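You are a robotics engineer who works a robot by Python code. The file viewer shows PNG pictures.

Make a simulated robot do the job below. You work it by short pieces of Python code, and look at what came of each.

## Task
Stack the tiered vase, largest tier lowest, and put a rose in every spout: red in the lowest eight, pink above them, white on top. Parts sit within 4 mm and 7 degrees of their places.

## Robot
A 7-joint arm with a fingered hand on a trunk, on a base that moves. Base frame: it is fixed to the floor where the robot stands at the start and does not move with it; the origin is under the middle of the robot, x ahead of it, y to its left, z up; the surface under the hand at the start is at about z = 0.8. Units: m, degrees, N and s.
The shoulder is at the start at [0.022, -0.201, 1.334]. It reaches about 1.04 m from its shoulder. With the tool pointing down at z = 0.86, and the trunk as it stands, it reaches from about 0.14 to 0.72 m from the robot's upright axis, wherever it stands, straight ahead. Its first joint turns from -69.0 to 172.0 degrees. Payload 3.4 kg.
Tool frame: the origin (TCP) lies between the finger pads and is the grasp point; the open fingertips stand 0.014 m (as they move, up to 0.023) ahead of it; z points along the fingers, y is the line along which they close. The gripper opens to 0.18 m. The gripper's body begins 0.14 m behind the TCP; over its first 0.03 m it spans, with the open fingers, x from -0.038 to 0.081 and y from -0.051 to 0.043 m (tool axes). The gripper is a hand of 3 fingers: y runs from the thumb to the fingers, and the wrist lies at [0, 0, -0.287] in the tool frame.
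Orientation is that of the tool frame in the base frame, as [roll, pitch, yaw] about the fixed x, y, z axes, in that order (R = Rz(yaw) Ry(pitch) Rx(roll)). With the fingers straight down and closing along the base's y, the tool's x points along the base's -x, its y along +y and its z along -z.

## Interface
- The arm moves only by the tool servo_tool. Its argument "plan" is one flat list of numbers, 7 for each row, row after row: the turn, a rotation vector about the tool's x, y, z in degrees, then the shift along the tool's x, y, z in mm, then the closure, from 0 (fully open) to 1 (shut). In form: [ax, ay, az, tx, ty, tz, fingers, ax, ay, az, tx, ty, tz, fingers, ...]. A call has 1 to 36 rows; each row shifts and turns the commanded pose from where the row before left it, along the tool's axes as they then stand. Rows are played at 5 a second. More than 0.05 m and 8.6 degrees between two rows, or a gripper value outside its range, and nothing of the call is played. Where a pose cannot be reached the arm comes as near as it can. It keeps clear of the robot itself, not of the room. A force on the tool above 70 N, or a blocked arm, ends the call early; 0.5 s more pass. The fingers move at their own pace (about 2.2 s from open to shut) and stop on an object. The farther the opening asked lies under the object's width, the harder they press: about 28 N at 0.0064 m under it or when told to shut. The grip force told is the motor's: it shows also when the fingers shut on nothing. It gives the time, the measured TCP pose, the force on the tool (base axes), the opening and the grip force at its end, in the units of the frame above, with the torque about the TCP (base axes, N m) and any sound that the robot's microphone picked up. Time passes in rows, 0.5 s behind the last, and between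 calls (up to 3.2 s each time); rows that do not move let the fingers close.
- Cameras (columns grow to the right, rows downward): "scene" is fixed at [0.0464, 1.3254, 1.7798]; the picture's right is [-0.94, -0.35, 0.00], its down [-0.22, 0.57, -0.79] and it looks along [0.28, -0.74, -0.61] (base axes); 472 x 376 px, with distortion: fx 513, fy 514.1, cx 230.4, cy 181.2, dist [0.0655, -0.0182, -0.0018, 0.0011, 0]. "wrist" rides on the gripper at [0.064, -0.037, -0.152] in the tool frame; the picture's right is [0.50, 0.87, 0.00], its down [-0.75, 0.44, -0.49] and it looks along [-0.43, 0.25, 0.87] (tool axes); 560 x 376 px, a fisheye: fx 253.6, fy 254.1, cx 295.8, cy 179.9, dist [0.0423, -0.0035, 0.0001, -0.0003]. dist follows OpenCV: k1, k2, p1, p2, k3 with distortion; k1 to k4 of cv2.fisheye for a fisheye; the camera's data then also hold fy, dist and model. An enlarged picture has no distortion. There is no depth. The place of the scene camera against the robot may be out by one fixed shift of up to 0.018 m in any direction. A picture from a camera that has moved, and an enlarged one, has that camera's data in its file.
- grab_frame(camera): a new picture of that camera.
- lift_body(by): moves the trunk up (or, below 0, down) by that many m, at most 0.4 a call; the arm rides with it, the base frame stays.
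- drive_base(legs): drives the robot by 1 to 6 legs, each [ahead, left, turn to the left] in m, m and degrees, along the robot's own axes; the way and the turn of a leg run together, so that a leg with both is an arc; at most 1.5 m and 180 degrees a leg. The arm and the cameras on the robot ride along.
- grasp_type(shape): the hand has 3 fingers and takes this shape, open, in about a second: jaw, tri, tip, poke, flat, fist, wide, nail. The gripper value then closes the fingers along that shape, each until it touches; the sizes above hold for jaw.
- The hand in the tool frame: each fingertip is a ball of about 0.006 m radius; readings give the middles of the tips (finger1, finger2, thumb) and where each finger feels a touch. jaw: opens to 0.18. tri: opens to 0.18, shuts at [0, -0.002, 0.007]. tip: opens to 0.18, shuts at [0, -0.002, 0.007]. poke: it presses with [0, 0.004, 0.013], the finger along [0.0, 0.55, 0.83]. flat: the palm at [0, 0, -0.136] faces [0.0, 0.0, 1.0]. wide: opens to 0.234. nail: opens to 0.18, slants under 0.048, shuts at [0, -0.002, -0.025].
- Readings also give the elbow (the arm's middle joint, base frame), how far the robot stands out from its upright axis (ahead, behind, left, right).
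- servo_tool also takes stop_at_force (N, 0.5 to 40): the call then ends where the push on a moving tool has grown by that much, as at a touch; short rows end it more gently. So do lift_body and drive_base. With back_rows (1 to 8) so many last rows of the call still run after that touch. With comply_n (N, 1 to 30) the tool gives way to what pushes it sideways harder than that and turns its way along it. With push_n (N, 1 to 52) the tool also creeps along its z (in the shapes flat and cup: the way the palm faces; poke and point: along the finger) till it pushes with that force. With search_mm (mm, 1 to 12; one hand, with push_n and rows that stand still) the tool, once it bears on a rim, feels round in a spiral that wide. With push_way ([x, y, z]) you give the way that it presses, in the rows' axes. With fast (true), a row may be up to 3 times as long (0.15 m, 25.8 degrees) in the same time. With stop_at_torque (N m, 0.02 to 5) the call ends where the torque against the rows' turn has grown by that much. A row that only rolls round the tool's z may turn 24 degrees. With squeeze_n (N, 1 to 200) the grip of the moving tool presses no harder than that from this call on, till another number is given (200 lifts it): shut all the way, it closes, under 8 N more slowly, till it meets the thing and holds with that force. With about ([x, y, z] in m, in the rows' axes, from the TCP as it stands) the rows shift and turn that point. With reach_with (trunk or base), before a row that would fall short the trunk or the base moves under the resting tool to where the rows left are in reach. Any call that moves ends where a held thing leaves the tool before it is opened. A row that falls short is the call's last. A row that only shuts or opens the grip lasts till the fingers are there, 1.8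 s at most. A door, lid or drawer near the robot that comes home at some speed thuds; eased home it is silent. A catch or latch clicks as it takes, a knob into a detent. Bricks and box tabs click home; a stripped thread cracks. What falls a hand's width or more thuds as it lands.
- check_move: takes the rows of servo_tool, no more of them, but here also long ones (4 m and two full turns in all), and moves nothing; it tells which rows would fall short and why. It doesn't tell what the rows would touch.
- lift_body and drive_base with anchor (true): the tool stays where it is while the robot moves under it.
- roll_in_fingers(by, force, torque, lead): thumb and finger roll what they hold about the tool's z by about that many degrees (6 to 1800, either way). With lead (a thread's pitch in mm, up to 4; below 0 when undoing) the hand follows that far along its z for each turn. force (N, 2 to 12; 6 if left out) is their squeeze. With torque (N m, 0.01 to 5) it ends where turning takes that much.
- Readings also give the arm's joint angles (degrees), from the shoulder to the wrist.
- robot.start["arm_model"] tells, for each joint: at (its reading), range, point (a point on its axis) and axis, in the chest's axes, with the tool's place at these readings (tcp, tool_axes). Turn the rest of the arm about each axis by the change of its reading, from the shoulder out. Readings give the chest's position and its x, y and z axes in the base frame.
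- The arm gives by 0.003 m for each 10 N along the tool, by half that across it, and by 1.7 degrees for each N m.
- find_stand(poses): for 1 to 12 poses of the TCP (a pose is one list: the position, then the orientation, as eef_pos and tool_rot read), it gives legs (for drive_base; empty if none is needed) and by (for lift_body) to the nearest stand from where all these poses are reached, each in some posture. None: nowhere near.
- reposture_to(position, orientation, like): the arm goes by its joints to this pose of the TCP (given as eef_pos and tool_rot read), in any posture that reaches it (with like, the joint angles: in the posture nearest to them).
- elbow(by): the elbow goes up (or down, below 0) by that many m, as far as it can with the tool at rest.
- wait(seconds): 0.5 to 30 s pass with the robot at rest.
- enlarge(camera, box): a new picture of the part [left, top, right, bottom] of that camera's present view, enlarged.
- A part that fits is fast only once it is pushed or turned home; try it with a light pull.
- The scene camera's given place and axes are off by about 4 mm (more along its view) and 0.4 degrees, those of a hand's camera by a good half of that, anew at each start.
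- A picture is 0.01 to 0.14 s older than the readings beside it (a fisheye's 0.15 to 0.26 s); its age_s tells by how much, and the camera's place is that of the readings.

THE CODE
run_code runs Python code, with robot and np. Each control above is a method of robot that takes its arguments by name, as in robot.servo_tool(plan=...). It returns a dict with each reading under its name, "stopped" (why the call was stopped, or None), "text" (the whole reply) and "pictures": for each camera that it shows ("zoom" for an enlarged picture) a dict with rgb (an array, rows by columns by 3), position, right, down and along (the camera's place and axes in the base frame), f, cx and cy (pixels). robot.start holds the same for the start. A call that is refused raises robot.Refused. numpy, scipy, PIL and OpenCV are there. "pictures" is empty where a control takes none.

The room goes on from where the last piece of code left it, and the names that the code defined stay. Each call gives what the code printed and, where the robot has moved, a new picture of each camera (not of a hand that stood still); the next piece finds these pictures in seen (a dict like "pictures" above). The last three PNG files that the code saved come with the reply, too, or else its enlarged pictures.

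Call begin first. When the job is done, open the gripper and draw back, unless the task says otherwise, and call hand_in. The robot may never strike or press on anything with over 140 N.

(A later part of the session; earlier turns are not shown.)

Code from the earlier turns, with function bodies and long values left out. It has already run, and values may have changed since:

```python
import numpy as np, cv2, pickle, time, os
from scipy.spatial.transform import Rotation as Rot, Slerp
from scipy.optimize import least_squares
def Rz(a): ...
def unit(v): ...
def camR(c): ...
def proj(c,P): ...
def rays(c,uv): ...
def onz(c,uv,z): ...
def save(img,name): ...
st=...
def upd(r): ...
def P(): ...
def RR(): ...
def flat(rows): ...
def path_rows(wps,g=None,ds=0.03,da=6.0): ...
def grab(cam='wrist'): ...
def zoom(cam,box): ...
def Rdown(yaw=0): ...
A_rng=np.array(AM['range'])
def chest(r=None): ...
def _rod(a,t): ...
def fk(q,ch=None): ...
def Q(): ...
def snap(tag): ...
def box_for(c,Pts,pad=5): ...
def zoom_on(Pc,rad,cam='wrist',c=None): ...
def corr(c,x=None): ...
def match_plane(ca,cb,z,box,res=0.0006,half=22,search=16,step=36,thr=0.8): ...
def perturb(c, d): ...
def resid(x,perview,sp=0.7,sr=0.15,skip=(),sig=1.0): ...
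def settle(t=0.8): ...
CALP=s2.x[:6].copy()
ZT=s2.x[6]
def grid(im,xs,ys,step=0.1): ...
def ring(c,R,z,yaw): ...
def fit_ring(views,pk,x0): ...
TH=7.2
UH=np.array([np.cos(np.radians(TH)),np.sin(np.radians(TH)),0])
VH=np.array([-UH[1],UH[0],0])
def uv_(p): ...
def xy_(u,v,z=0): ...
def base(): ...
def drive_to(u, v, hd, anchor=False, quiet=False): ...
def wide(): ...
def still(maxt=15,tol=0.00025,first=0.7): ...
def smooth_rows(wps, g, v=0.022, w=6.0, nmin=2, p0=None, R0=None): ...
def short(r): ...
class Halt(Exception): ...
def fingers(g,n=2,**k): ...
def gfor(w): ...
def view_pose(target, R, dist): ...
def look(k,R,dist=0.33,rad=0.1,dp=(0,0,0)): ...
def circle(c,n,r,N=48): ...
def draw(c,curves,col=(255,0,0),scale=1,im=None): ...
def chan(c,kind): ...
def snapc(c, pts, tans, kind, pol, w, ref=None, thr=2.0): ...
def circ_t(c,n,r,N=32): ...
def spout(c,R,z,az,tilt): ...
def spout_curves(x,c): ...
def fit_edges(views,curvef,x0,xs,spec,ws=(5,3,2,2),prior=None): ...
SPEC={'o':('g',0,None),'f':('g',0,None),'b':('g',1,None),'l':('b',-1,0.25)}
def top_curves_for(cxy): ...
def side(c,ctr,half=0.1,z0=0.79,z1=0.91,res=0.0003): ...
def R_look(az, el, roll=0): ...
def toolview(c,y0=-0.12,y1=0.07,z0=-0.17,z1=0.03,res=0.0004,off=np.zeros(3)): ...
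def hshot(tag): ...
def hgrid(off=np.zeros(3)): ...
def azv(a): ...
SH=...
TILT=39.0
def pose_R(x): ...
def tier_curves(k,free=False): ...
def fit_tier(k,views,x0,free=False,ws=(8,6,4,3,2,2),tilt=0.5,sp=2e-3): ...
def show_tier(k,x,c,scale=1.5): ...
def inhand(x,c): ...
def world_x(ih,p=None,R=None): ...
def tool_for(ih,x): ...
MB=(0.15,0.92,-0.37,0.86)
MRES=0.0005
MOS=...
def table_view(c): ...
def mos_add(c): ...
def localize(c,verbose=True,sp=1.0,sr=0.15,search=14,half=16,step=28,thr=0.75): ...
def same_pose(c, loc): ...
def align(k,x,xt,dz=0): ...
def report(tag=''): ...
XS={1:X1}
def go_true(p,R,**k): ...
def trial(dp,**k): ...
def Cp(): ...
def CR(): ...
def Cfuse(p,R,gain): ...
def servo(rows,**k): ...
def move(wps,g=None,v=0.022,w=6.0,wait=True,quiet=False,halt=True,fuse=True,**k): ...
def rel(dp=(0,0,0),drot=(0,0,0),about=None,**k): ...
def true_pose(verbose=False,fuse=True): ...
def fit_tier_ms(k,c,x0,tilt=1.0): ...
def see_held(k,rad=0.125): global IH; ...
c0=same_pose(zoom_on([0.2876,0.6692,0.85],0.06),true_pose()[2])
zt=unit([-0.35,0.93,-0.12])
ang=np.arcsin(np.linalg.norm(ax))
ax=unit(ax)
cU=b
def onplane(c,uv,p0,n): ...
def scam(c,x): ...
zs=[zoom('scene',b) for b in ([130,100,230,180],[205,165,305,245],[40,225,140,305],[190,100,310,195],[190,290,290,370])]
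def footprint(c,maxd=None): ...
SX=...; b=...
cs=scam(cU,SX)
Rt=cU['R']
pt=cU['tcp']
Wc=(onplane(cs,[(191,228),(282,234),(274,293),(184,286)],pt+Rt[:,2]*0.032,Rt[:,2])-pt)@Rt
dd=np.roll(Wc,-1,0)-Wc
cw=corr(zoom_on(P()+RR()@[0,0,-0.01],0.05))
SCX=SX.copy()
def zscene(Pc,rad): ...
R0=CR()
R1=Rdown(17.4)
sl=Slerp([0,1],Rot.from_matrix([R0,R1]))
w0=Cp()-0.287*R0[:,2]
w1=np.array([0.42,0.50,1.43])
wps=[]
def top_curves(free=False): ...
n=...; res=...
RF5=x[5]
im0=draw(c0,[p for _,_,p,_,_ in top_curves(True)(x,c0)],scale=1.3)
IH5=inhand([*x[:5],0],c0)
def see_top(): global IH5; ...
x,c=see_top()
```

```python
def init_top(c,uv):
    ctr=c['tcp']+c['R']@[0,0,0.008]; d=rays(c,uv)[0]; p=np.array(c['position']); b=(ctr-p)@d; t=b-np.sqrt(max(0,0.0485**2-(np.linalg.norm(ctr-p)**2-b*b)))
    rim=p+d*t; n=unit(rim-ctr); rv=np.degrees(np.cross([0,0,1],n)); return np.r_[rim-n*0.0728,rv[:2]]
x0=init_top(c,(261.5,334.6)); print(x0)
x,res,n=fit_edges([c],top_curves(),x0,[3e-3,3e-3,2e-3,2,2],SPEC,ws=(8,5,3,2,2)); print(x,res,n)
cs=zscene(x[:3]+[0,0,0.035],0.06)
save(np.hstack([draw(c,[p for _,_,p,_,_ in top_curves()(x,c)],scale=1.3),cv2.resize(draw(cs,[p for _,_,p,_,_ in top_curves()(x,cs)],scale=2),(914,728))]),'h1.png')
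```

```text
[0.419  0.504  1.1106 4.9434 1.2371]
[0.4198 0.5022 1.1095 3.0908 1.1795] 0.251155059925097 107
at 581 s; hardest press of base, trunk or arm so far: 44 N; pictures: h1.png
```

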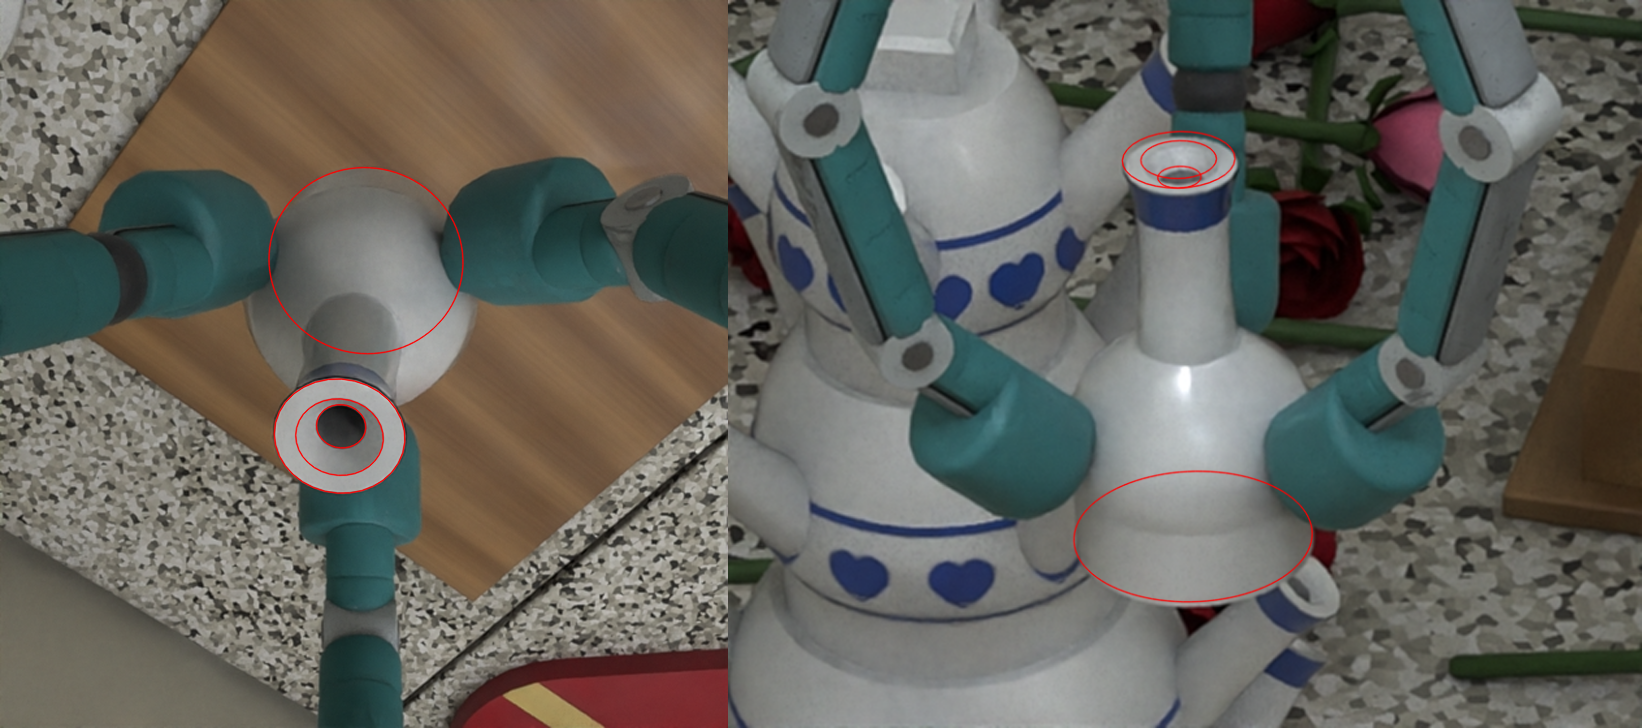

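```python
yaw_tool=np.degrees(np.arctan2(-c['R'][1,0],-c['R'][0,0])); print(yaw_tool)
IH5=inhand([*x,yaw_tool-3.6],c)
tg=np.array([XS[4][0],XS[4][1],XS[4][2]+0.0641,0,0,XS[4][5]])
move([tool_for(IH5,tg+[-0.05,0.06,0.06,0,0,0]),tool_for(IH5,tg+[0,0,0.045,0,0,0])],v=0.015,w=3)
x,c=see_top(); print((x[:3]-tg[:3])*1000)
move(tool_for(IH5,tg+[0,0,0.02,0,0,0]),v=0.005,stop_at_force=3)
x,c=see_top(); print((x[:3]-tg[:3])*1000); print('cmd-target',(Cp()-tool_for(IH5,tg)[0])*1000)
move(tool_for(IH5,tg+[0,0,0.014,0,0,0]),v=0.003,stop_at_force=3)
x,c=see_top(); print((x[:3]-tg[:3])*1000); print('cmd-target',(Cp()-tool_for(IH5,tg)[0])*1000, world_x(IH5,c['tcp'],c['R']))
cs=zscene(x[:3]+[0,0,0.01],0.06)
save(np.hstack([draw(c,[p for _,_,p,_,_ in top_curves()(x,c)],scale=1.3),cv2.resize(draw(cs,[p for _,_,p,_,_ in top_curves()(x,cs)],scale=2),(914,728))]),'h1.png')
```

```text
17.511965333990904
err [-0.1 -0.8 -0.7] [ 0.3  0.1 -0.1] t 586.2 p [0.5628, 0.3155, 1.1365] F [-0.04, 0.52, -1.02] w 0.0398 gf 13.5 q [48, 138, -61, 123, 113, -75, -20] elb(0.43 -0.06 1.53)   touch 3
[ 0.5647  0.313   1.1029 -0.8515 -0.4143] 0.2553701132706538 108
[ 1.002  -0.1858 45.3749]
err [-0.4 -0.9 -1.2] [-0.2 -0.3 -0. ] t 590.5 p [0.5628, 0.3151, 1.1107] F [0.16, -0.17, -0.52] w 0.0396 gf 13.6 q [48, 137, -65, 124, 111, -71, -20] elb(0.44 -0.06 1.52)   touch 3
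[ 0.5638  0.3144  1.0763  0.4943 -0.0586] 0.27721142475267524 104
[ 0.093   1.2072 18.7548]
cmd-target [ 0.2182  0.1183 18.3262]
err [-0.3 -0.7  1. ] [ 0.1  0.3 -0. ] t 592.9 p [0.5626, 0.3149, 1.1045] F [-0.2, 0.17, -1.0] w 0.0395 gf 13.5 q [48, 137, -66, 124, 110, -71, -19] elb(0.44 -0.06 1.52)   touch 3
[ 0.5652  0.3107  1.0716 -2.6272 -1.3066] 0.42389486043100166 98
[ 1.4867 -2.4605 14.0964]
cmd-target [ 0.2492 -0.6934 15.6456] [ 0.5652  0.3107  1.0716 -2.6272 -1.3066 13.7592]
at 593 s; hardest press of base, trunk or arm so far: 44 N; pictures: scene, wrist, h1.png
```

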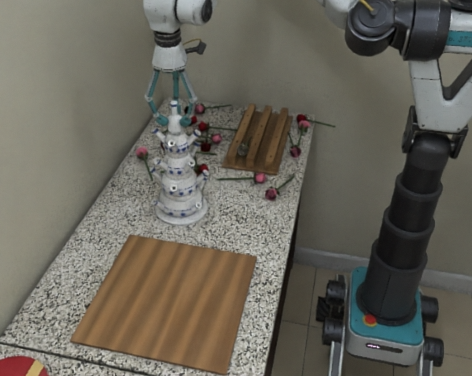

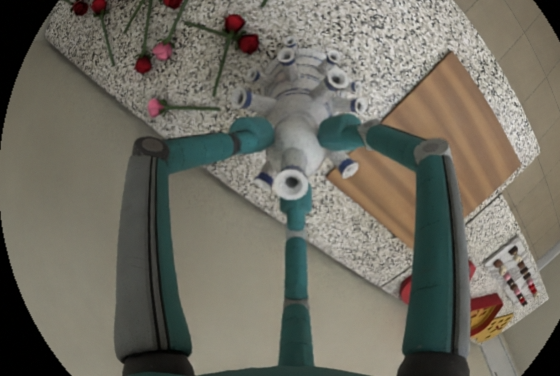

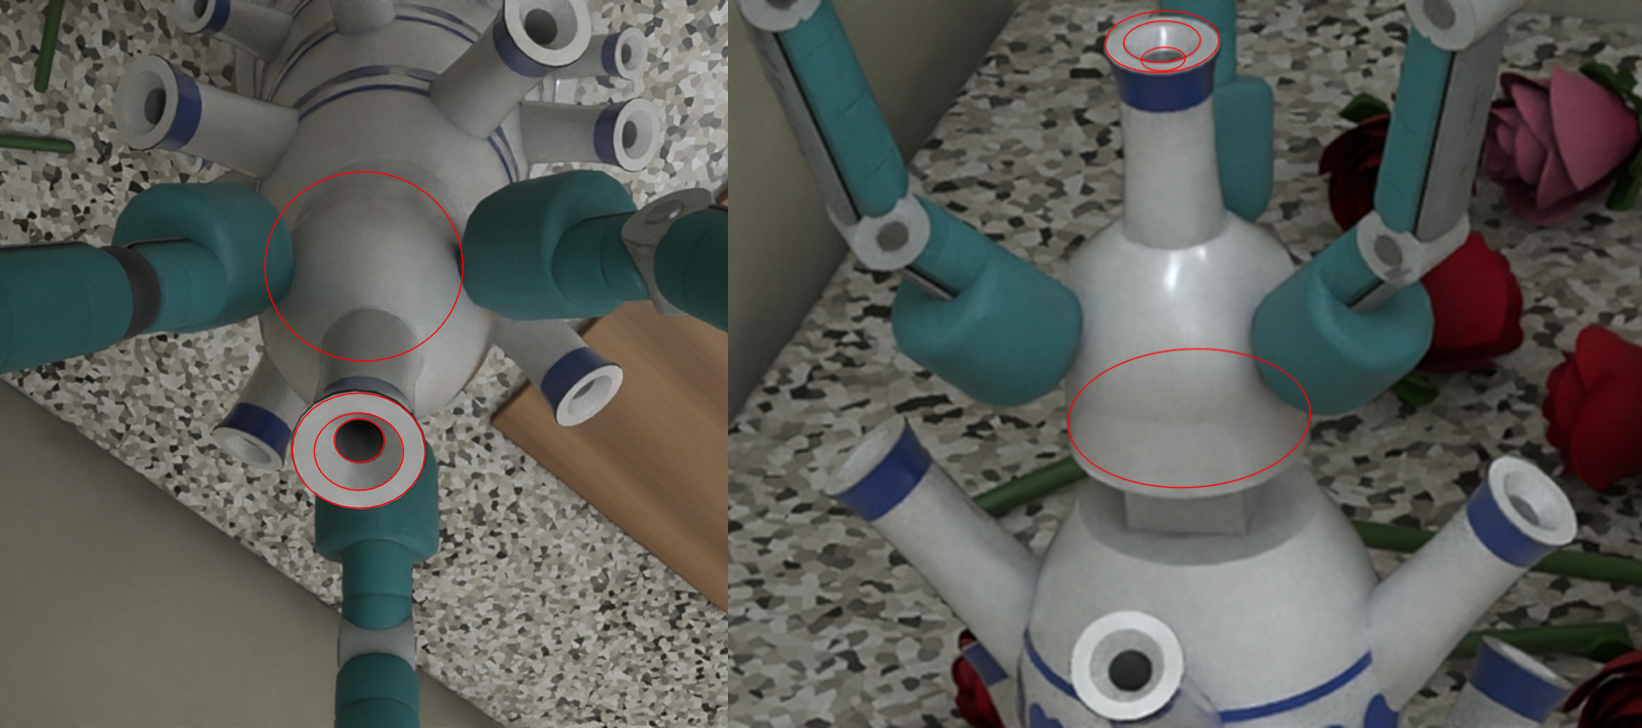

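```python
rel([-0.0004,0,-0.019],v=0.002,stop_at_force=3,halt=False); still(); report()
l=true_pose()[2]; c=same_pose(zoom_on(tg[:3]+[0,0,0.035],0.06),l); cs=zscene(tg[:3]+[0,0,0.025],0.06)
x,res,n=fit_edges([c,cs],lambda x,c:top_curves()(x,c)[:3],tg[:5],[2e-3,2e-3,2e-3,0.01,0.01],SPEC,ws=(12,8,5,3,2,2)); print((x[:3]-tg[:3])*1000,res,n)
save(np.hstack([draw(c,[p for _,_,p,_,_ in top_curves()(x,c)][:3],scale=1.3),cv2.resize(draw(cs,[p for _,_,p,_,_ in top_curves()(x,cs)][:3],scale=2),(914,728))]),'h1.png')
```

```text
!! t 595.7 p [0.5632, 0.3154, 1.0905] F [-0.6, 0.5, 2.0] w 0.0396 gf 14.2 q [48, 136, -68, 125, 109, -69, -18] elb(0.44 -0.05 1.51) stopped in row 11: the force on the tool changed by as much   touch 3
 t 596.9 p [0.5633, 0.3158, 1.0905] F [-0.01, -0.66, 1.08] w 0.0407 gf 14.2 q [48, 136, -68, 125, 109, -69, -18] elb(0.44 -0.05 1.51)   touch 3
[-0.2506  1.115  -0.2646] 0.2555533764996648 165
at 597 s; hardest press of base, trunk or arm so far: 44 N; pictures: scene, wrist, h1.png
```

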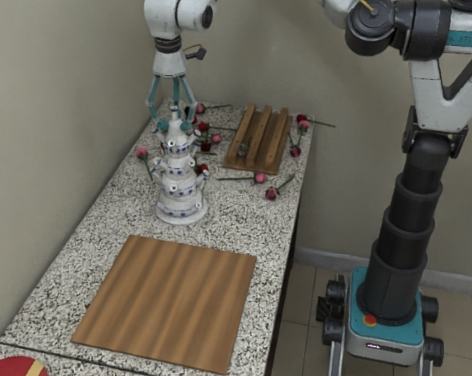

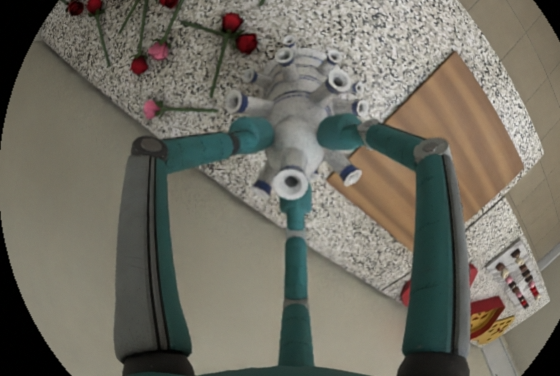

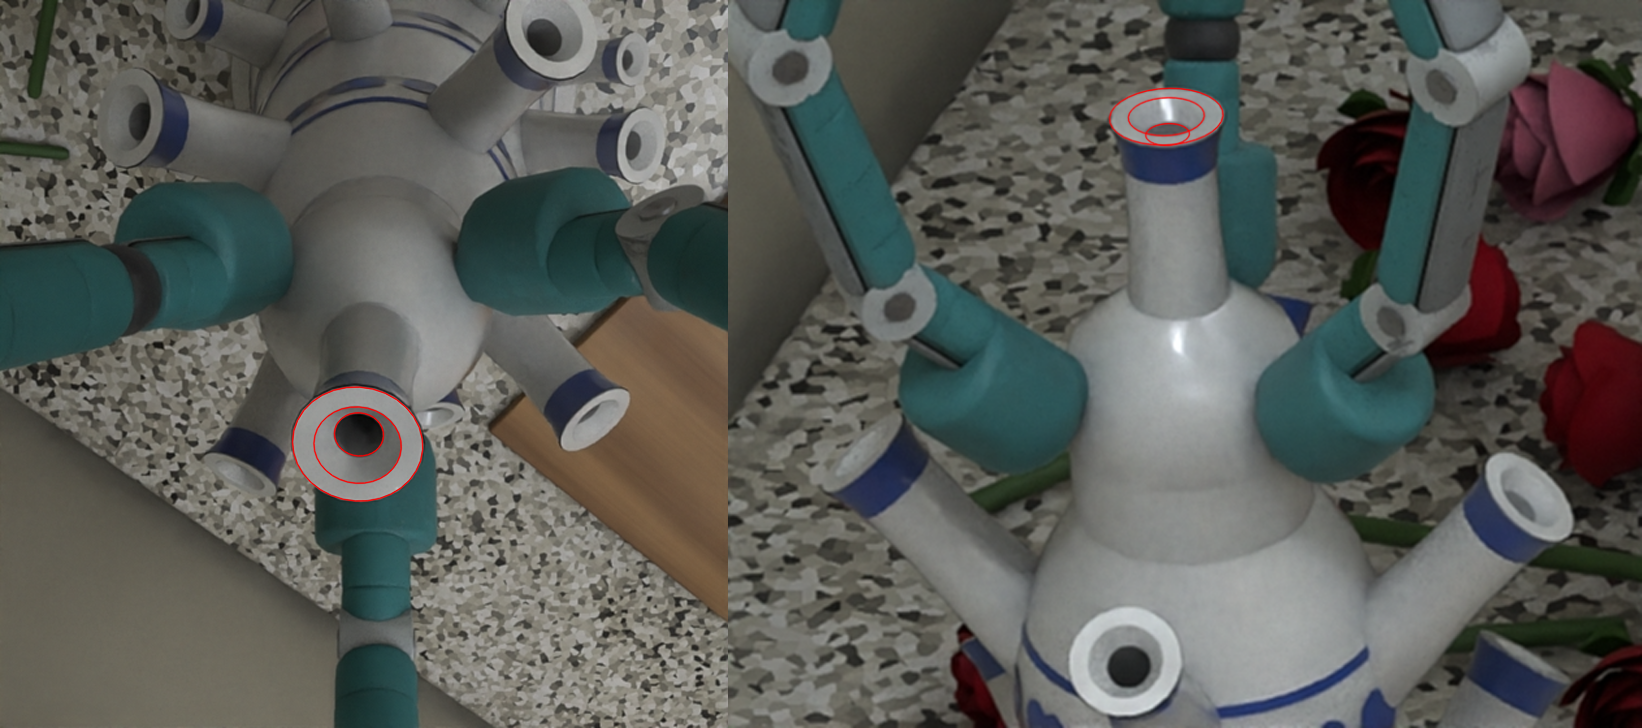

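```python
servo([[0,0,0,0,0,0,g] for g in (0.78,0.74,0.70,0.64,0.58,0.52,0.5,0.5)]); still(); report()
rel([0,0,0.085],v=0.008,stop_at_force=3)
l=true_pose()[2]; c=same_pose(zoom_on(tg[:3]+[0,0,0.035],0.06),l)
move(([0.42,0.30,1.17],Rdown(-10)),g=0.2)
l2=true_pose()[2]; c2=same_pose(zoom_on(tg[:3]+[0,0,0.035],0.06),l2); cs=zscene(tg[:3]+[0,0,0.025],0.06)
x,res,n=fit_edges([c,c2,cs],lambda x,c:top_curves()(x,c)[:3],tg[:5],[2e-3,2e-3,2e-3,0.01,0.01],SPEC,ws=(12,8,5,3,2,2)); print(x,(x[:3]-tg[:3])*1000,res,n); XS[5]=np.r_[x,tg[5]]
ca=same_pose(zoom_on([0.5635,0.3131,0.96],0.17),l2); cs2=zscene([0.5635,0.3131,0.96],0.17)
im=ca['rgb']; im=None
for k in (1,2,3,4):
    im=draw(ca,[p for n,_,p,_,_ in tier_curves(k)(XS[k],ca) if n in 'of'],scale=1.5,im=im)
save(im,'h1.png'); save(cs2['rgb'],'h2.png'); print(XS)
pickle.dump(dict(XS=XS,SH=SH,CALP=CALP,SCX=SCX,MOS=MOS),open('state.pkl','wb'))
```

```text
t 601.2 p [0.5627, 0.3153, 1.0905] F [-0.12, -0.3, 0.49] w 0.0893 gf 0.1 q [48, 136, -68, 125, 109, -69, -18] elb(0.44 -0.06 1.51)   
err [-0.   0.6 -1.7] [ 0.  -0.  -0.2] t 606.8 p [0.5634, 0.3147, 1.1779] F [-0.04, -0.59, -0.11] w 0.0893 gf 0.1 q [51, 138, -57, 121, 115, -83, -20] elb(0.43 -0.07 1.51)   
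err [-0.5 -1.7  0.3] [-0.  -0.2 -0. ] t 611.2 p [0.4205, 0.3017, 1.1697] F [-0.37, 0.03, -0.27] w 0.1453 gf 0.1 q [57, 145, -50, 145, 120, -78, 24] elb(0.40 -0.11 1.52)   
[ 0.5634  0.3142  1.0577 -0.0002 -0.0034] [-0.2941  0.993   0.1475] 0.5143778828688652 260
{1: array([ 0.5635,  0.3131,  0.8021,  0.001 , -0.    , 59.728 ]), 2: array([  0.5637,   0.3134,   0.8657,   0.0126,  -0.0932, 104.9141]), 3: array([  0.5642,   0.3132,   0.9298,   0.1218,  -0.1556, -30.2922]), 4: array([ 0.5637,  0.3132,  0.9934,  0.0127, -0.1096, 13.7629]), 5: array([ 0.5634,  0.3142,  1.0577, -0.0002, -0.0034, 13.7629])}
at 611 s; hardest press of base, trunk or arm so far: 44 N; pictures: scene, wrist, h1.png, h2.png
```

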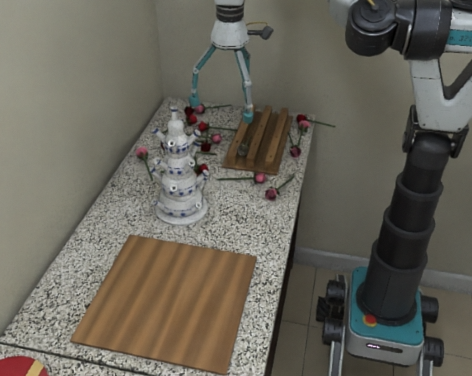

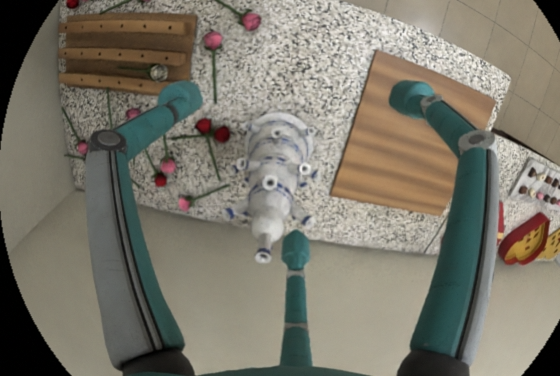

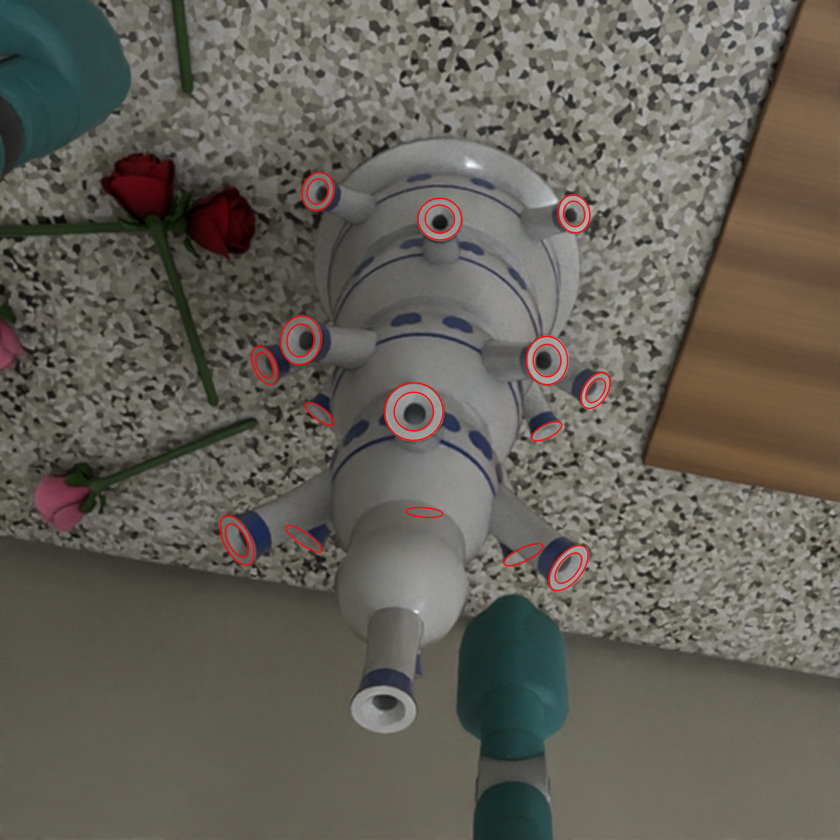

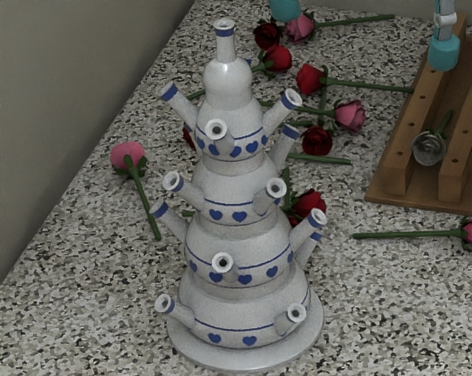

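```python
def track(q0,ps,Rs,ch=None,W=None,kn=0.0,qr=None):
    q=np.array(q0,float); ch=ch if ch is not None else chest(); out=[]; lo=A_rng[:,0]; hi=A_rng[:,1]; W=np.ones(7) if W is None else W; bad=0
    for p,R in zip(ps,Rs):
        for it in range(6):
            pp,Rr,pts,axs=fk(q,ch); e=np.r_[p-pp,0.3*Rot.from_matrix(R@Rr.T).as_rotvec()]
            if it>0 and np.linalg.norm(e)<3e-4: break
            J=np.vstack([np.cross(axs,pp-pts).T,0.3*axs.T]); free=W.copy()
            for _ in range(3):
                Jp=(J*free).T@np.linalg.inv((J*free)@J.T+2e-5*np.eye(6)); dq=np.degrees(Jp@e)
                if it==0 and kn: dq+=(np.eye(7)-Jp@J)@(kn*(qr-q)*(free>0))
                b=((q+dq<lo)&(dq<0))|((q+dq>hi)&(dq>0)); b&=free>0
                if not b.any(): break
                free=free*~b
            m=np.abs(dq).max()
            if m>25: dq*=25/m
            q=np.clip(q+dq,lo,hi)
        bad=max(bad,np.linalg.norm(e)); out.append(q.copy())
    return np.array(out),bad
D=[([29,115,-27,124,110,-82,11],[48,138,-61,123,113,-75,-20]),([48,136,-68,125,109,-69,-18],[51,138,-57,121,115,-83,-20]),([60,135,-76,126,103,-72,-16],[48,106,-69,142,81,-70,31]),
([78,75,-84,70,89,-83,-31],[73,130,-96,125,88,-68,-56]),([72,131,-89,126,92,-73,-58],[66,103,-80,88,95,-76,93]),([59,137,-67,125,108,-77,30],[49,65,-51,106,75,-95,12]),([30,75,-24,118,32,-28,38],[29,115,-27,124,110,-82,11]),([57,65,-47,108,81,-106,14],[30,75,-24,118,32,-28,38]),([47,105,-70,141,78,-68,32],[59,136,-75,127,102,-71,32]),([84,98,-89,87,91,-84,58],[88,68,-90,73,89,-87,73])]
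for a,b in D:
    p0,R0,t0,_=fk(a); p1,R1,t1,_=fk(b); s=np.linspace(0,1,21)[1:]; Rs=Slerp([0,1],Rot.from_matrix([R0,R1]))(s).as_matrix()
    ps=[(p0-0.287*R0[:,2])*(1-t)+(p1-0.287*R1[:,2])*t+0.287*R[:,2] for t,R in zip(s,Rs)]
    qs,bad=track(a,ps,Rs); print(qs[-1].round(0),b,'elbow err',((fk(qs[-1])[2][3]-t1[3])*1000).round(0),'moved',((t1[3]-t0[3])*1000).round(0))
```

```text
[ 48. 138. -61. 123. 113. -75. -20.] [48, 138, -61, 123, 113, -75, -20] elbow err [-1.  1.  2.] moved [ -56. -150.   46.]
[ 47. 139. -57. 121. 117. -80. -21.] [51, 138, -57, 121, 115, -83, -20] elbow err [-8.  6. 17.] moved [ -9. -16.   2.]
[ 53. 106. -73. 142.  81. -71.  31.] [48, 106, -69, 142, 81, -70, 31] elbow err [ 1. -3. -8.] moved [ 61. 173. -72.]
[ 72. 130. -96. 125.  88. -67. -56.] [73, 130, -96, 125, 88, -68, -56] elbow err [0. 1. 3.] moved [  -1. -346.   87.]
[ 70. 103. -83.  88.  94. -77.  93.] [66, 103, -80, 88, 95, -76, 93] elbow err [ 0. -1. -5.] moved [ 47. 176. -44.]
[ 54.  67. -57. 106.  77. -92.  13.] [49, 65, -51, 106, 75, -95, 12] elbow err [ 4.  1. 15.] moved [   2.  374. -253.]
[ 33. 113. -29. 124. 109. -85.  12.] [29, 115, -27, 124, 110, -82, 11] elbow err [  6.  -0. -17.] moved [   5. -129.  227.]
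[ 29.  74. -22. 118.  33. -29.  36.] [30, 75, -24, 118, 32, -28, 38] elbow err [-2.  1. -6.] moved [ 41. -80.  -1.]
[ 54. 137. -74. 127. 104. -67.  31.] [59, 136, -75, 127, 102, -71, 32] elbow err [-5.  9. 21.] moved [ -65. -181.   83.]
[ 86.  68. -87.  73.  88. -88.  73.] [88, 68, -90, 73, 89, -87, 73] elbow err [ 0. -0. -4.] moved [-67. 188.  -9.]
at 611 s; hardest press of base, trunk or arm so far: 44 N; pictures: none, as the robot has not moved
```

```python
lib8=r'''
VC=np.array([0.5636,0.3132,0.0])
SP={}
def make_spouts():
    for k in (1,2,3,4):
        x=XS[k]
        for j in range(4):
            az=(x[5]%90)+90*j; SP[k,j]=spout(x[:2],SH[k]['R'],x[2]+0.0684,az,TILT)+(az,)
    SP[5,0]=(XS[5][:3]+[0,0,0.0728],np.array([0,0,1.]),0)
make_spouts()
PROF=np.array([(0.802,0.076),(0.812,0.076),(0.815,0.060),(0.835,0.063),(0.866,0.051),(0.88,0.047),(0.898,0.051),(0.93,0.04),(0.945,0.037),(0.962,0.041),(0.994,0.029),(1.01,0.028),(1.026,0.032),(1.058,0.021),(1.085,0.022),(1.10,0.014),(1.105,0.009),(1.131,0.0095)])
_zz=np.arange(0.802,1.131,0.004); _rr=np.interp(_zz,PROF[:,0],PROF[:,1])
def hand_spheres(s):
    T=np.array([0.009,0.018,0.029,0.042,0.055,0.069,0.096]); out=[]
    for az,thumb in ((30,0),(150,0),(270,1)):
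        d=np.array([np.cos(np.radians(az)),np.sin(np.radians(az)),0]); Z=np.array([0,0,1.])
        k1=d*np.interp(s,T,[.057,.063,.069,.075,.079,.081,.080])+Z*np.interp(s,T,[-.072,-.074,-.077,-.081,-.083,-.085,-.084])
        k2=d*(np.interp(s,T,[.032,.037,.046,.058,.066,.076,.089])+(0 if thumb else 0.008))+Z*(np.interp(s,T,[-.028,-.029,-.031,-.032,-.033,-.033,-.033])+(0 if thumb else 0.005))
        b=d*0.034-Z*0.142; tip=d*s+Z*0.007; p1=d*(s+0.0085)+Z*0.003; p2=p1+unit(k2-p1)*0.011
        out+=[(*tip,0.006),(*p1,0.012),(*p2,0.013),(*k2,0.009),(*k1,0.0105)]
        out+=[(*(k2+(k1-k2)*t),0.008) for t in (0.25,0.5,0.75)]+[(*(k1+(b-k1)*t),0.009) for t in (0.2,0.4,0.6,0.8)]
        out+=[(*(d*0.024-Z*0.16),0.029)]
    out+=[(0,0,-0.16,0.036),(0,0,-0.195,0.042),(0,0,-0.235,0.038),(0.070,-0.041,-0.165,0.024),(0.047,-0.027,-0.172,0.015),(0.055,-0.03,-0.195,0.014),(0,0,-0.287,0.06)]
    return np.array(out)
def arm_spheres(q,ch=None):
    p,R,pts,axs=fk(q,ch); w5=pts[5]-0.064*axs[5]; e2=pts[4]-0.107*axs[4]; out=[]
    out+=[(*(pts[1]+(pts[3]-pts[1])*t),0.06) for t in (0.15,0.35,0.55,0.75)]+[(*pts[3],0.075)]
    out+=[(*(e2+(w5-e2)*t),0.052) for t in (0.2,0.4,0.6,0.8,1.0)]
    return np.array(out)
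def rose_spheres(tip,e,L=0.11):
    tip=np.array(tip); e=np.array(e)
    return np.array([(*(tip+e*t),0.003) for t in np.arange(0.002,L,0.008)]+[(*(tip+e*(L+0.006)),0.015),(*(tip+e*(L+0.02)),0.019)])
ROSES={}; PLACED={}; DEPTH=0.05
RACK=dict(u=(0.36,0.545),v=(-0.345,0.022),z=0.852)
def static_spheres(skip=()):
    out=[];names=[]
    for key,(r,a,az) in SP.items():
        if key[0]==5: continue
        for t,rad in ((0.004,0.0092),(0.014,0.008),(0.024,0.008),(0.034,0.008)): out.append((*(r-a*t),rad)); names.append('spout%d%d'%key)
    for key,(tip,e) in PLACED.items():
        if key in skip: continue
        S_=rose_spheres(tip,e); S_=S_[(S_[:,:3]-SP[key][0])@SP[key][1]>0]; out+=list(S_); names+=['rose@%d%d'%key]*len(S_)
    for key,r in ROSES.items():
        if key in skip: continue
        S_=rose_spheres(r['tip'],r['e']); out+=list(S_); names+=[key]*len(S_)
    return np.array(out),names
def clear(S_,OS,table=True,ret=False):
    c=S_[:,:3]; r=S_[:,3]; u=c@UH; v=c@VH; D={}
    D['backwall']=0.851-u-r; D['sidewall']=v+0.395-r
    if table: D['table']=np.hypot(np.maximum(0,0.276-u),np.maximum(0,c[:,2]-np.where((v>0.36)&(u>0.33)&(u<0.70),0.8105,0.802)))-r
    D['rack']=np.linalg.norm(np.stack([np.maximum(0,np.maximum(RACK['u'][0]-u,u-RACK['u'][1])),np.maximum(0,np.maximum(RACK['v'][0]-v,v-RACK['v'][1])),np.maximum(0,c[:,2]-RACK['z'])]),axis=0)-r
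    D['gifts']=np.hypot(np.maximum(0,0.74-v),np.maximum(0,c[:,2]-0.85))+np.maximum(0,0.3-u)-r
    rad=np.hypot(c[:,0]-VC[0],c[:,1]-VC[1]); D['vase']=np.hypot(np.maximum(0,rad[:,None]-_rr),c[:,2:3]-_zz).min(1)-r
    O,names=OS; dd=np.linalg.norm(c[:,None]-O[None,:,:3],axis=2)-r[:,None]-O[None,:,3]; k=dd.argmin(1); D['obj']=dd.min(1)
    if ret:
        D['_names']=[names[i] for i in k]; return D
    n=min(D,key=lambda a:D[a].min()); i=D[n].argmin()
    return D[n][i],(names[k[i]] if n=='obj' else n),int(i)
def tf(S_,p,R): return np.c_[S_[:,:3]@R.T+p,S_[:,3]]
def ins_R(key,e_tool,psi):
    # psi 0: the fingers point along the level tangent, hand on the left (counter-clockwise) side; 90: hand inside and above; 180: other side
    r,a,az=SP[key]; t=np.array([-np.sin(np.radians(az)),np.cos(np.radians(az)),0]); n=np.cross(a,t)
    if n[2]<0: n=-n
    h=np.cos(np.radians(psi))*t+np.sin(np.radians(psi))*n
    e=unit(e_tool); b=unit(np.array([0,0,-1.])+e*e[2])
    return np.stack([a,h,np.cross(a,h)],1)@np.stack([e,b,np.cross(e,b)],1).T
GT=np.array([0,-0.003,0.007])
def ins_clear(key,e_tool,psi,OS,Lg=0.078,G=None,depth=None):
    G=GT if G is None else G; depth=DEPTH if depth is None else depth
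    R=ins_R(key,e_tool,psi); r,a,az=SP[key]; p=r+a*(Lg-depth)-R@G; best=(1,'',0)
    H=hand_spheres(0.012); H2=hand_spheres(0.019)
    O,names=OS; m=np.array([n!='spout%d%d'%key for n in names]); OS2=(O[m],[n for n,k in zip(names,m) if k])
    for pp,HH in [(p,H2),(p+a*0.02,H),(p+a*0.04,H),(p+a*0.065,H),(p-R[:,2]*0.025,H2),(p-R[:,2]*0.05,H2)]:
        S_=tf(HH,pp,R)
        c=clear(S_ if key[0]!=5 else S_,OS2)
        if key[0]==5 and c[1]=='vase': continue
        if c[0]<best[0]: best=c
    return best,p,R
'''
open('lib8.py','w').write(lib8); exec(lib8)
al=np.radians(6)
for key in sorted(SP,reverse=True):
    if key[0]==5: continue
    PLACED={k:(SP[k][0]-SP[k][1]*DEPTH,SP[k][1]) for k in SP if k[0]>=key[0] and k!=key}; OS=static_spheres()
    for sg in (1,-1):
        row=[]
        for psi in (-60,-40,-25,-10,0,10,25,40,140,155,170,180,190,205,220,240):
            c,p,R=ins_clear(key,[sg*np.cos(al),0,-np.sin(al)],psi,OS); row.append('%4d'%(c[0]*1000))
        print(key,'az%4d'%((SP[key][2]-TH)%360),'%+d'%sg,' '.join(row))
PLACED={}
```

```text
(4, 3) az 276 +1  -17 -100 -140 -158 -158 -147 -112  -57  -11    0    0    5   17   28   31   12
(4, 3) az 276 -1  -12  -96 -138 -158 -158 -148 -115  -61   -9  -18   -3    9   13   17   21   14
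(4, 2) az 186 +1   26   21   17   13    9   -3  -18   -9  -11    0    0    5   17   27   31   34
(4, 2) az 186 -1   34   31   27   17    5    0    0  -11   -9  -18   -3    9   13   17   21   26
(4, 1) az  96 +1   26   21   17   13    9   -3  -18   -9  -78 -118 -136 -136 -125  -90  -35   34
(4, 1) az  96 -1   34   31   27   17    5    0    0  -11  -74 -116 -136 -136 -126  -93  -39   26
(4, 0) az   6 +1 -118  -58   -5   13    9   -3  -18   -9  -11    0    0    5  -15  -68 -113 -154
(4, 0) az   6 -1 -121  -62   -8   17    5    0    0  -11   -9  -18   -3    9  -10  -64 -110 -152
(3, 3) az 322 +1 -179 -186 -168 -132  -98  -63  -19  -13  -18  -13  -19  -12    3   20   25   -1
(3, 3) az 322 -1 -177 -187 -170 -135 -101  -67  -12  -18  -13  -21   -2   10   14   19   23    0
(3, 2) az 232 +1  -49   22   18   14  -16  -40  -58  -55  -18  -13  -19  -13    3   19   24    0
(3, 2) az 232 -1  -51   23   18    2  -13  -38  -57  -56  -13  -22   -2    9   13   18   22    3
(3, 1) az 142 +1   16   22   18   13    8   -4  -20  -13  -19  -13  -20  -13    3   19   24  -10
(3, 1) az 142 -1   14   23   18    2  -14  -22  -13  -18  -19  -21   -2    9   14   18   22   -8
(3, 0) az  52 +1   -8   23   19   14    8   -4  -20  -13  -18  -52 -113 -145 -168 -186 -183 -146
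(3, 0) az  52 -1  -10   24   19    2  -13  -22  -12  -18  -13  -47 -109 -142 -166 -186 -184 -149
(2, 3) az 277 +1  -60 -107 -146 -163 -161 -149 -113  -57  -20  -14  -19  -10    4  -13  -60  -60
(2, 3) az 277 -1  -60 -104 -144 -162 -162 -151 -116  -61  -15  -21   -2   11   14   -9  -60  -60
(2, 2) az 187 +1  -60  -57  -17   14   11   -2  -21  -15  -20  -15  -19  -10    4   25  -18  -42
(2, 2) az 187 -1  -60  -59  -20    4  -10  -19  -19  -20  -15  -21   -2   11   14    2  -24  -40
(2, 1) az  97 +1  -60  -15   19   14   11   -2  -21  -15  -76 -115 -132 -130 -118  -82  -26  -60
(2, 1) az  97 -1  -60  -18   24    4  -10  -19  -19  -20  -72 -113 -131 -131 -120  -85  -30  -60
(2, 0) az   7 +1 -133  -72  -20   11   11   -3  -22  -15  -20  -14  -20  -10  -39  -92 -135 -174
(2, 0) az   7 -1 -136  -76  -21    3  -11  -20  -19  -20  -15  -21   -3    3  -34  -88 -132 -173
(1, 3) az 322 +1 -196 -203 -185 -148 -114  -80  -20  -13  -14  -15  -14   -5  -31  -34  -60  -60
(1, 3) az 322 -1 -194 -203 -187 -151 -118  -84  -34  -14  -13  -19  -18  -24  -27  -31  -60  -60
(1, 2) az 232 +1  -60  -60  -31   16   -2  -26  -44  -41  -14  -15  -14   -5    7  -18  -40  -60
(1, 2) az 232 -1  -60  -60  -34    7   -4  -24  -43  -42  -13  -19   -2    2  -18  -24  -39  -60
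(1, 1) az 142 +1  -42  -31  -19   16   12   -2  -19  -13  -14  -15  -14   -5    2  -42  -60  -60
(1, 1) az 142 -1  -42  -34  -22    7   -5  -14  -34  -14  -13  -19   -2   -6  -24  -39  -60  -60
(1, 0) az  52 +1  -60  -60  -39   14   12   -2  -19  -13  -14  -64 -126 -157 -181 -199 -196 -159
(1, 0) az  52 -1  -60  -60  -42    2   -5  -14  -34  -14  -13  -60 -122 -155 -179 -199 -197 -162
at 611 s; hardest press of base, trunk or arm so far: 44 N; pictures: none, as the robot has not moved
```

```python
lib9=r'''
HELD=None  # (tip, e) in the tool frame
def s_of(g): return 0.006+0.09*(1-g)
def cur_s(): return max(0.012,st.r['gripper_width']/2+0.006)
def eval_path(q0,ps,Rs,s,OS,ch=None,held=None,skip_hand=0):
    qs,bad=track(q0,ps,Rs,ch); H=hand_spheres(s); ba=(1,'',0); bh=(1,'',0); br=(1,'',0)
    for i,(q,p,R) in enumerate(zip(qs,ps,Rs)):
        c=clear(arm_spheres(q,ch),OS)
        if c[0]<ba[0]: ba=(c[0],c[1],i)
        c=clear(tf(H,p,R),OS)
        if c[0]<bh[0]: bh=(c[0],c[1],i)
        if held is not None:
            c=clear(tf(rose_spheres(*held),p,R),OS)
            if c[0]<br[0]: br=(c[0],c[1],i)
    marg=np.minimum(qs-A_rng[:,0],A_rng[:,1]-qs).min(0)
    return dict(qs=qs,bad=bad,arm=ba,hand=bh,rose=br,marg=marg)
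def fmt(ev): return 'arm %.0f %s@%d, hand %.0f %s@%d, rose %.0f %s@%d, ikerr %.1f, q %s marg %s'%(ev['arm'][0]*1000,ev['arm'][1],ev['arm'][2],ev['hand'][0]*1000,ev['hand'][1],ev['hand'][2],ev['rose'][0]*1000,ev['rose'][1],ev['rose'][2],ev['bad']*1000,ev['qs'][-1].round(0).astype(int).tolist(),ev['marg'].round(0).astype(int).tolist())
def plan(wps,g=None,skip=(),q0=None,p0=None,R0=None,ch=None):
    if isinstance(wps,tuple): wps=[wps]
    rows,pk,Rk=smooth_rows(wps,0,0.02,6,p0=Cp() if p0 is None else p0,R0=CR() if R0 is None else R0)
    s=cur_s() if g is None or HELD is not None else max(cur_s(),s_of(g))
    return eval_path(Q() if q0 is None else q0,pk[1:],Rk[1:],s,static_spheres(skip),ch,HELD)
def go(wps,g=None,skip=(),ma=0.035,mh=0.012,mr=0.012,show=False,**k):
    if isinstance(wps,tuple): wps=[wps]
    ev=plan(wps,g,skip)
    if show: print('   plan:',fmt(ev))
    if ev['arm'][0]<ma or ev['hand'][0]<mh or ev['rose'][0]<mr or ev['bad']>0.003: raise Halt('plan: '+fmt(ev))
    rows=smooth_rows(wps,st.g,0.08,20,nmin=1,p0=Cp(),R0=CR())[0]
    if len(rows)<=36:
        t=robot.check_move(plan=flat(rows))['text']
        if 'every row is in reach' not in t: raise Halt('check_move: '+t)
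    r=move(wps,g,**k); de=np.linalg.norm(fk(ev['qs'][-1])[2][3]-fk(Q())[2][3])
    if de>0.03: print('   elbow differs from the plan by %.0f mm'%(de*1000))
    return r
def via_wrist(p1,R1,n=4,p0=None,R0=None,L=0.2):
    # waypoints that carry a point L behind the TCP straight while turning
    p0=Cp() if p0 is None else p0; R0=CR() if R0 is None else R0; sl=Slerp([0,1],Rot.from_matrix([R0,R1])); out=[]
    for t in np.linspace(0,1,n+1)[1:]:
        R=sl(t).as_matrix(); out.append(((p0-L*R0[:,2])*(1-t)+(np.array(p1)-L*R1[:,2])*t+L*R[:,2],R))
    return out
def ch_of(u,v,hd,h): return xy_(u,v,h)+Rz(hd)@[0.007,-0.003,0],Rz(hd)
def base_u_extent(hd):
    a=np.radians(hd-TH); return min(0.36,0.29*abs(np.cos(a))+0.262*abs(np.sin(a)))
def plan_drive(legs,anchor,show=True):
    # legs: list of (u,v,hd) stands, reached one after the other
    b=base(); cur=np.r_[uv_(b),b[2]]; h=chest()[0][2]; q=Q(); OS=static_spheres(); best=(1,''); H=hand_spheres(cur_s()); worst=0; p,R=fk(q,ch_of(*cur,h))[:2]
    for L in legs:
        L=np.array(L,float); n=int(max(np.linalg.norm(L[:2]-cur[:2])/0.02,abs(L[2]-cur[2])/4,1))+1
        for t in np.linspace(0,1,n+1)[1:]:
            ch=ch_of(*(cur+(L-cur)*t),h)
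            if anchor: qs,bad=track(q,[p],[R],ch); q=qs[-1]; worst=max(worst,bad)
            pp,Rr=fk(q,ch)[:2]
            for S_ in [arm_spheres(q,ch),tf(H,pp,Rr)]+([tf(rose_spheres(*HELD),pp,Rr)] if HELD is not None else []):
                c=clear(S_,OS)
                if c[0]<best[0]: best=c
        cur=L
    if show: print('   drive plan: clear %.0f %s, ikerr %.1f, q %s'%(best[0]*1000,best[1],worst*1000,q.round(0)))
    return best[0],worst,q
def drive(u,v,hd,anchor=True,mc=0.04):
    c,w,q=plan_drive([(u,v,base()[2]),(u,v,hd)],anchor)
    turn=abs(hd-base()[2])>0.6
    ext=max(base_u_extent(a) for a in np.linspace(base()[2],hd,10))
    assert u+ext<=0.262 and v-0.36>-0.37, ('base',u+ext)
    if c<mc or w>0.003: raise Halt('drive plan')
    r=drive_to(u,v,hd,anchor=anchor,quiet=True); st.C=None
    if r['stopped']: report('!!'); raise Halt(r['stopped'])
    still(20,first=1.5); report('base %s %.1f'%(uv_(base()).round(3),base()[2]))
def lift(h):
    r=upd(robot.lift_body(by=float(h-chest()[0][2]))); st.C=None
    if r['stopped']: report('!!'); raise Halt(r['stopped'])
    still(); report('chest z %.3f'%chest()[0][2])
'''
open('lib9.py','w').write(lib9); exec(lib9)
drive(-0.115,0.12,50)
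```

```text
drive plan: clear 61 vase, ikerr 0.2, q [-33. 132.  38. 116. 120. -73.  16.]
base [-0.118  0.116] 74.1 t 619.0 p [0.42, 0.2996, 1.1694] F [-0.39, -0.18, -0.17] w 0.1453 gf 0.0 q [33, 109, -20, 129, 111, -91, 25] elb(0.40 -0.12 1.45)
at 619 s; hardest press of base, trunk or arm so far: 44 N; pictures: scene, wrist
```

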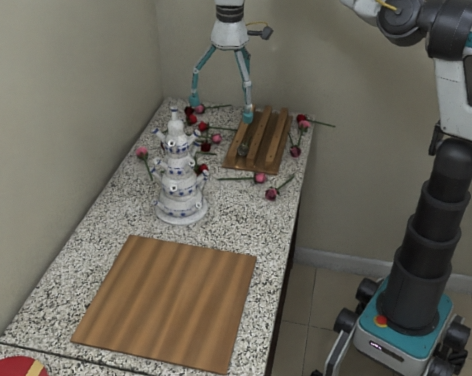

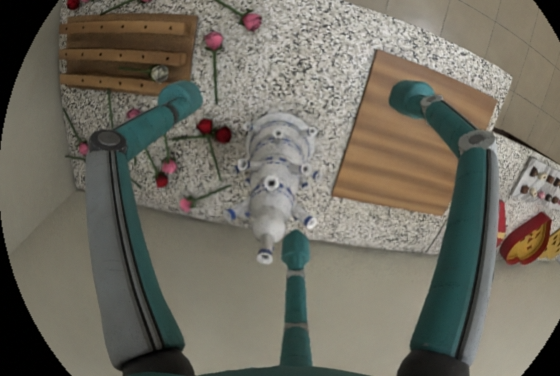

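```python
LASTD=None
def drive_to(u,v,hd,anchor=False,quiet=False):
    global LASTD
    b=base(); tgt=xy_(u,v)[:2]; d=Rz(-b[2])[:2,:2]@(tgt-b[:2]); turn=(hd-b[2]+180)%360-180; legs=[]
    if np.linalg.norm(d)>0.005: legs.append([float(d[0]),float(d[1]),0.0])
    if abs(turn)>0.6: legs.append([0.0,0.0,float(turn)])
    if not legs: return st.r
    r=upd(robot.drive_base(legs=legs,anchor=True) if anchor else robot.drive_base(legs=legs)); LASTD=r; report('drove')
    return r
def self_motion(q0,p,R,ch=None,step=3.0,n=70):
    # the curve of postures with the same tool pose
    ch=ch if ch is not None else chest(); out=[]
    for sgn in (-1,1):
        q=np.array(q0,float); prev=None; L=[]
        for i in range(n):
            pp,Rr,pts,axs=fk(q,ch); J=np.vstack([np.cross(axs,pp-pts).T,0.3*axs.T]); nv=np.linalg.svd(J)[2][-1]
            if prev is None: nv*=sgn*np.sign(nv[0] or 1)
            elif nv@prev<0: nv=-nv
            prev=nv; q2=q+nv*step
            for _ in range(2):
                pp,Rr,pts,axs=fk(q2,ch); e=np.r_[p-pp,0.3*Rot.from_matrix(R@Rr.T).as_rotvec()]; J=np.vstack([np.cross(axs,pp-pts).T,0.3*axs.T]); q2=q2+np.degrees(np.linalg.pinv(J)@e)
            over=lambda a: np.maximum(0,np.maximum(A_rng[:,0]-a,a-A_rng[:,1])).max()
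            if over(q2)>max(0,over(q)): break
            q=q2; L.append(q.copy())
        out=(L[::-1]+[np.array(q0,float)]) if sgn<0 else out+L
    return np.array(out)
p,R=fk(Q())[:2]; M=self_motion(Q(),p,R)
for q in M[::5]: e=fk(q)[2][3]; print(q.round(0),uv_(e).round(2),e[2].round(2))
```

```text
[  5. 146. -19. 127. 137. -55.   3.] [ 0.29 -0.03] 1.64
[ 10. 138. -18. 128. 129. -62.  10.] [ 0.32 -0.06] 1.61
[ 15. 130. -17. 128. 123. -69.  15.] [ 0.34 -0.09] 1.57
[ 21. 122. -17. 129. 117. -78.  20.] [ 0.37 -0.11] 1.52
[ 28. 113. -18. 129. 113. -86.  24.] [ 0.39 -0.12] 1.47
[ 37. 107. -22. 129. 110. -94.  26.] [ 0.41 -0.12] 1.43
[ 48. 102. -29. 130. 108. -99.  28.] [ 0.42 -0.12] 1.39
[  59.   99.  -38.  130.  107. -103.   29.] [ 0.42 -0.11] 1.37
[  70.   98.  -48.  130.  106. -105.   30.] [ 0.43 -0.11] 1.36
[  81.   97.  -58.  130.  106. -107.   30.] [ 0.43 -0.11] 1.35
[  92.   96.  -68.  130.  105. -108.   30.] [ 0.43 -0.11] 1.34
[ 103.   96.  -78.  130.  105. -109.   31.] [ 0.43 -0.1 ] 1.33
[ 114.   96.  -89.  130.  104. -111.   31.] [ 0.43 -0.1 ] 1.33
[ 125.   96.  -99.  130.  104. -112.   31.] [ 0.43 -0.1 ] 1.32
[ 136.   96. -109.  130.  104. -113.   32.] [ 0.43 -0.1 ] 1.31
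[ 147.   97. -119.  130.  103. -115.   32.] [ 0.44 -0.09] 1.3
at 619 s; hardest press of base, trunk or arm so far: 44 N; pictures: none, as the robot has not moved
```

```python
r=upd(robot.elbow(by=-0.105)); st.C=None; still(); report('elbow'); print(r['text'].split('\n')[-3:])
plan_drive([(-0.115,0.12,50)],True)
```

```text
elbow t 622.4 p [0.42, 0.3, 1.1694] F [-0.49, -0.11, 0.01] w 0.1453 gf 0.0 q [78, 96, -53, 129, 107, -108, 30] elb(0.43 -0.10 1.34)   
['chest position: [-0.1218, 0.1071, 1.3215]', 'chest axes: [[0.2749, 0.9614, -0.0091], [-0.9614, 0.275, 0.0061], [0.0083, 0.0071, 0.9999]]', 'hardest press of base, trunk or arm so far: 44 N']
   drive plan: clear 64 vase, ikerr 0.0, q [  82.   59.  -57.  117.   98. -115.   29.]
at 622 s; hardest press of base, trunk or arm so far: 44 N; pictures: scene, wrist
```

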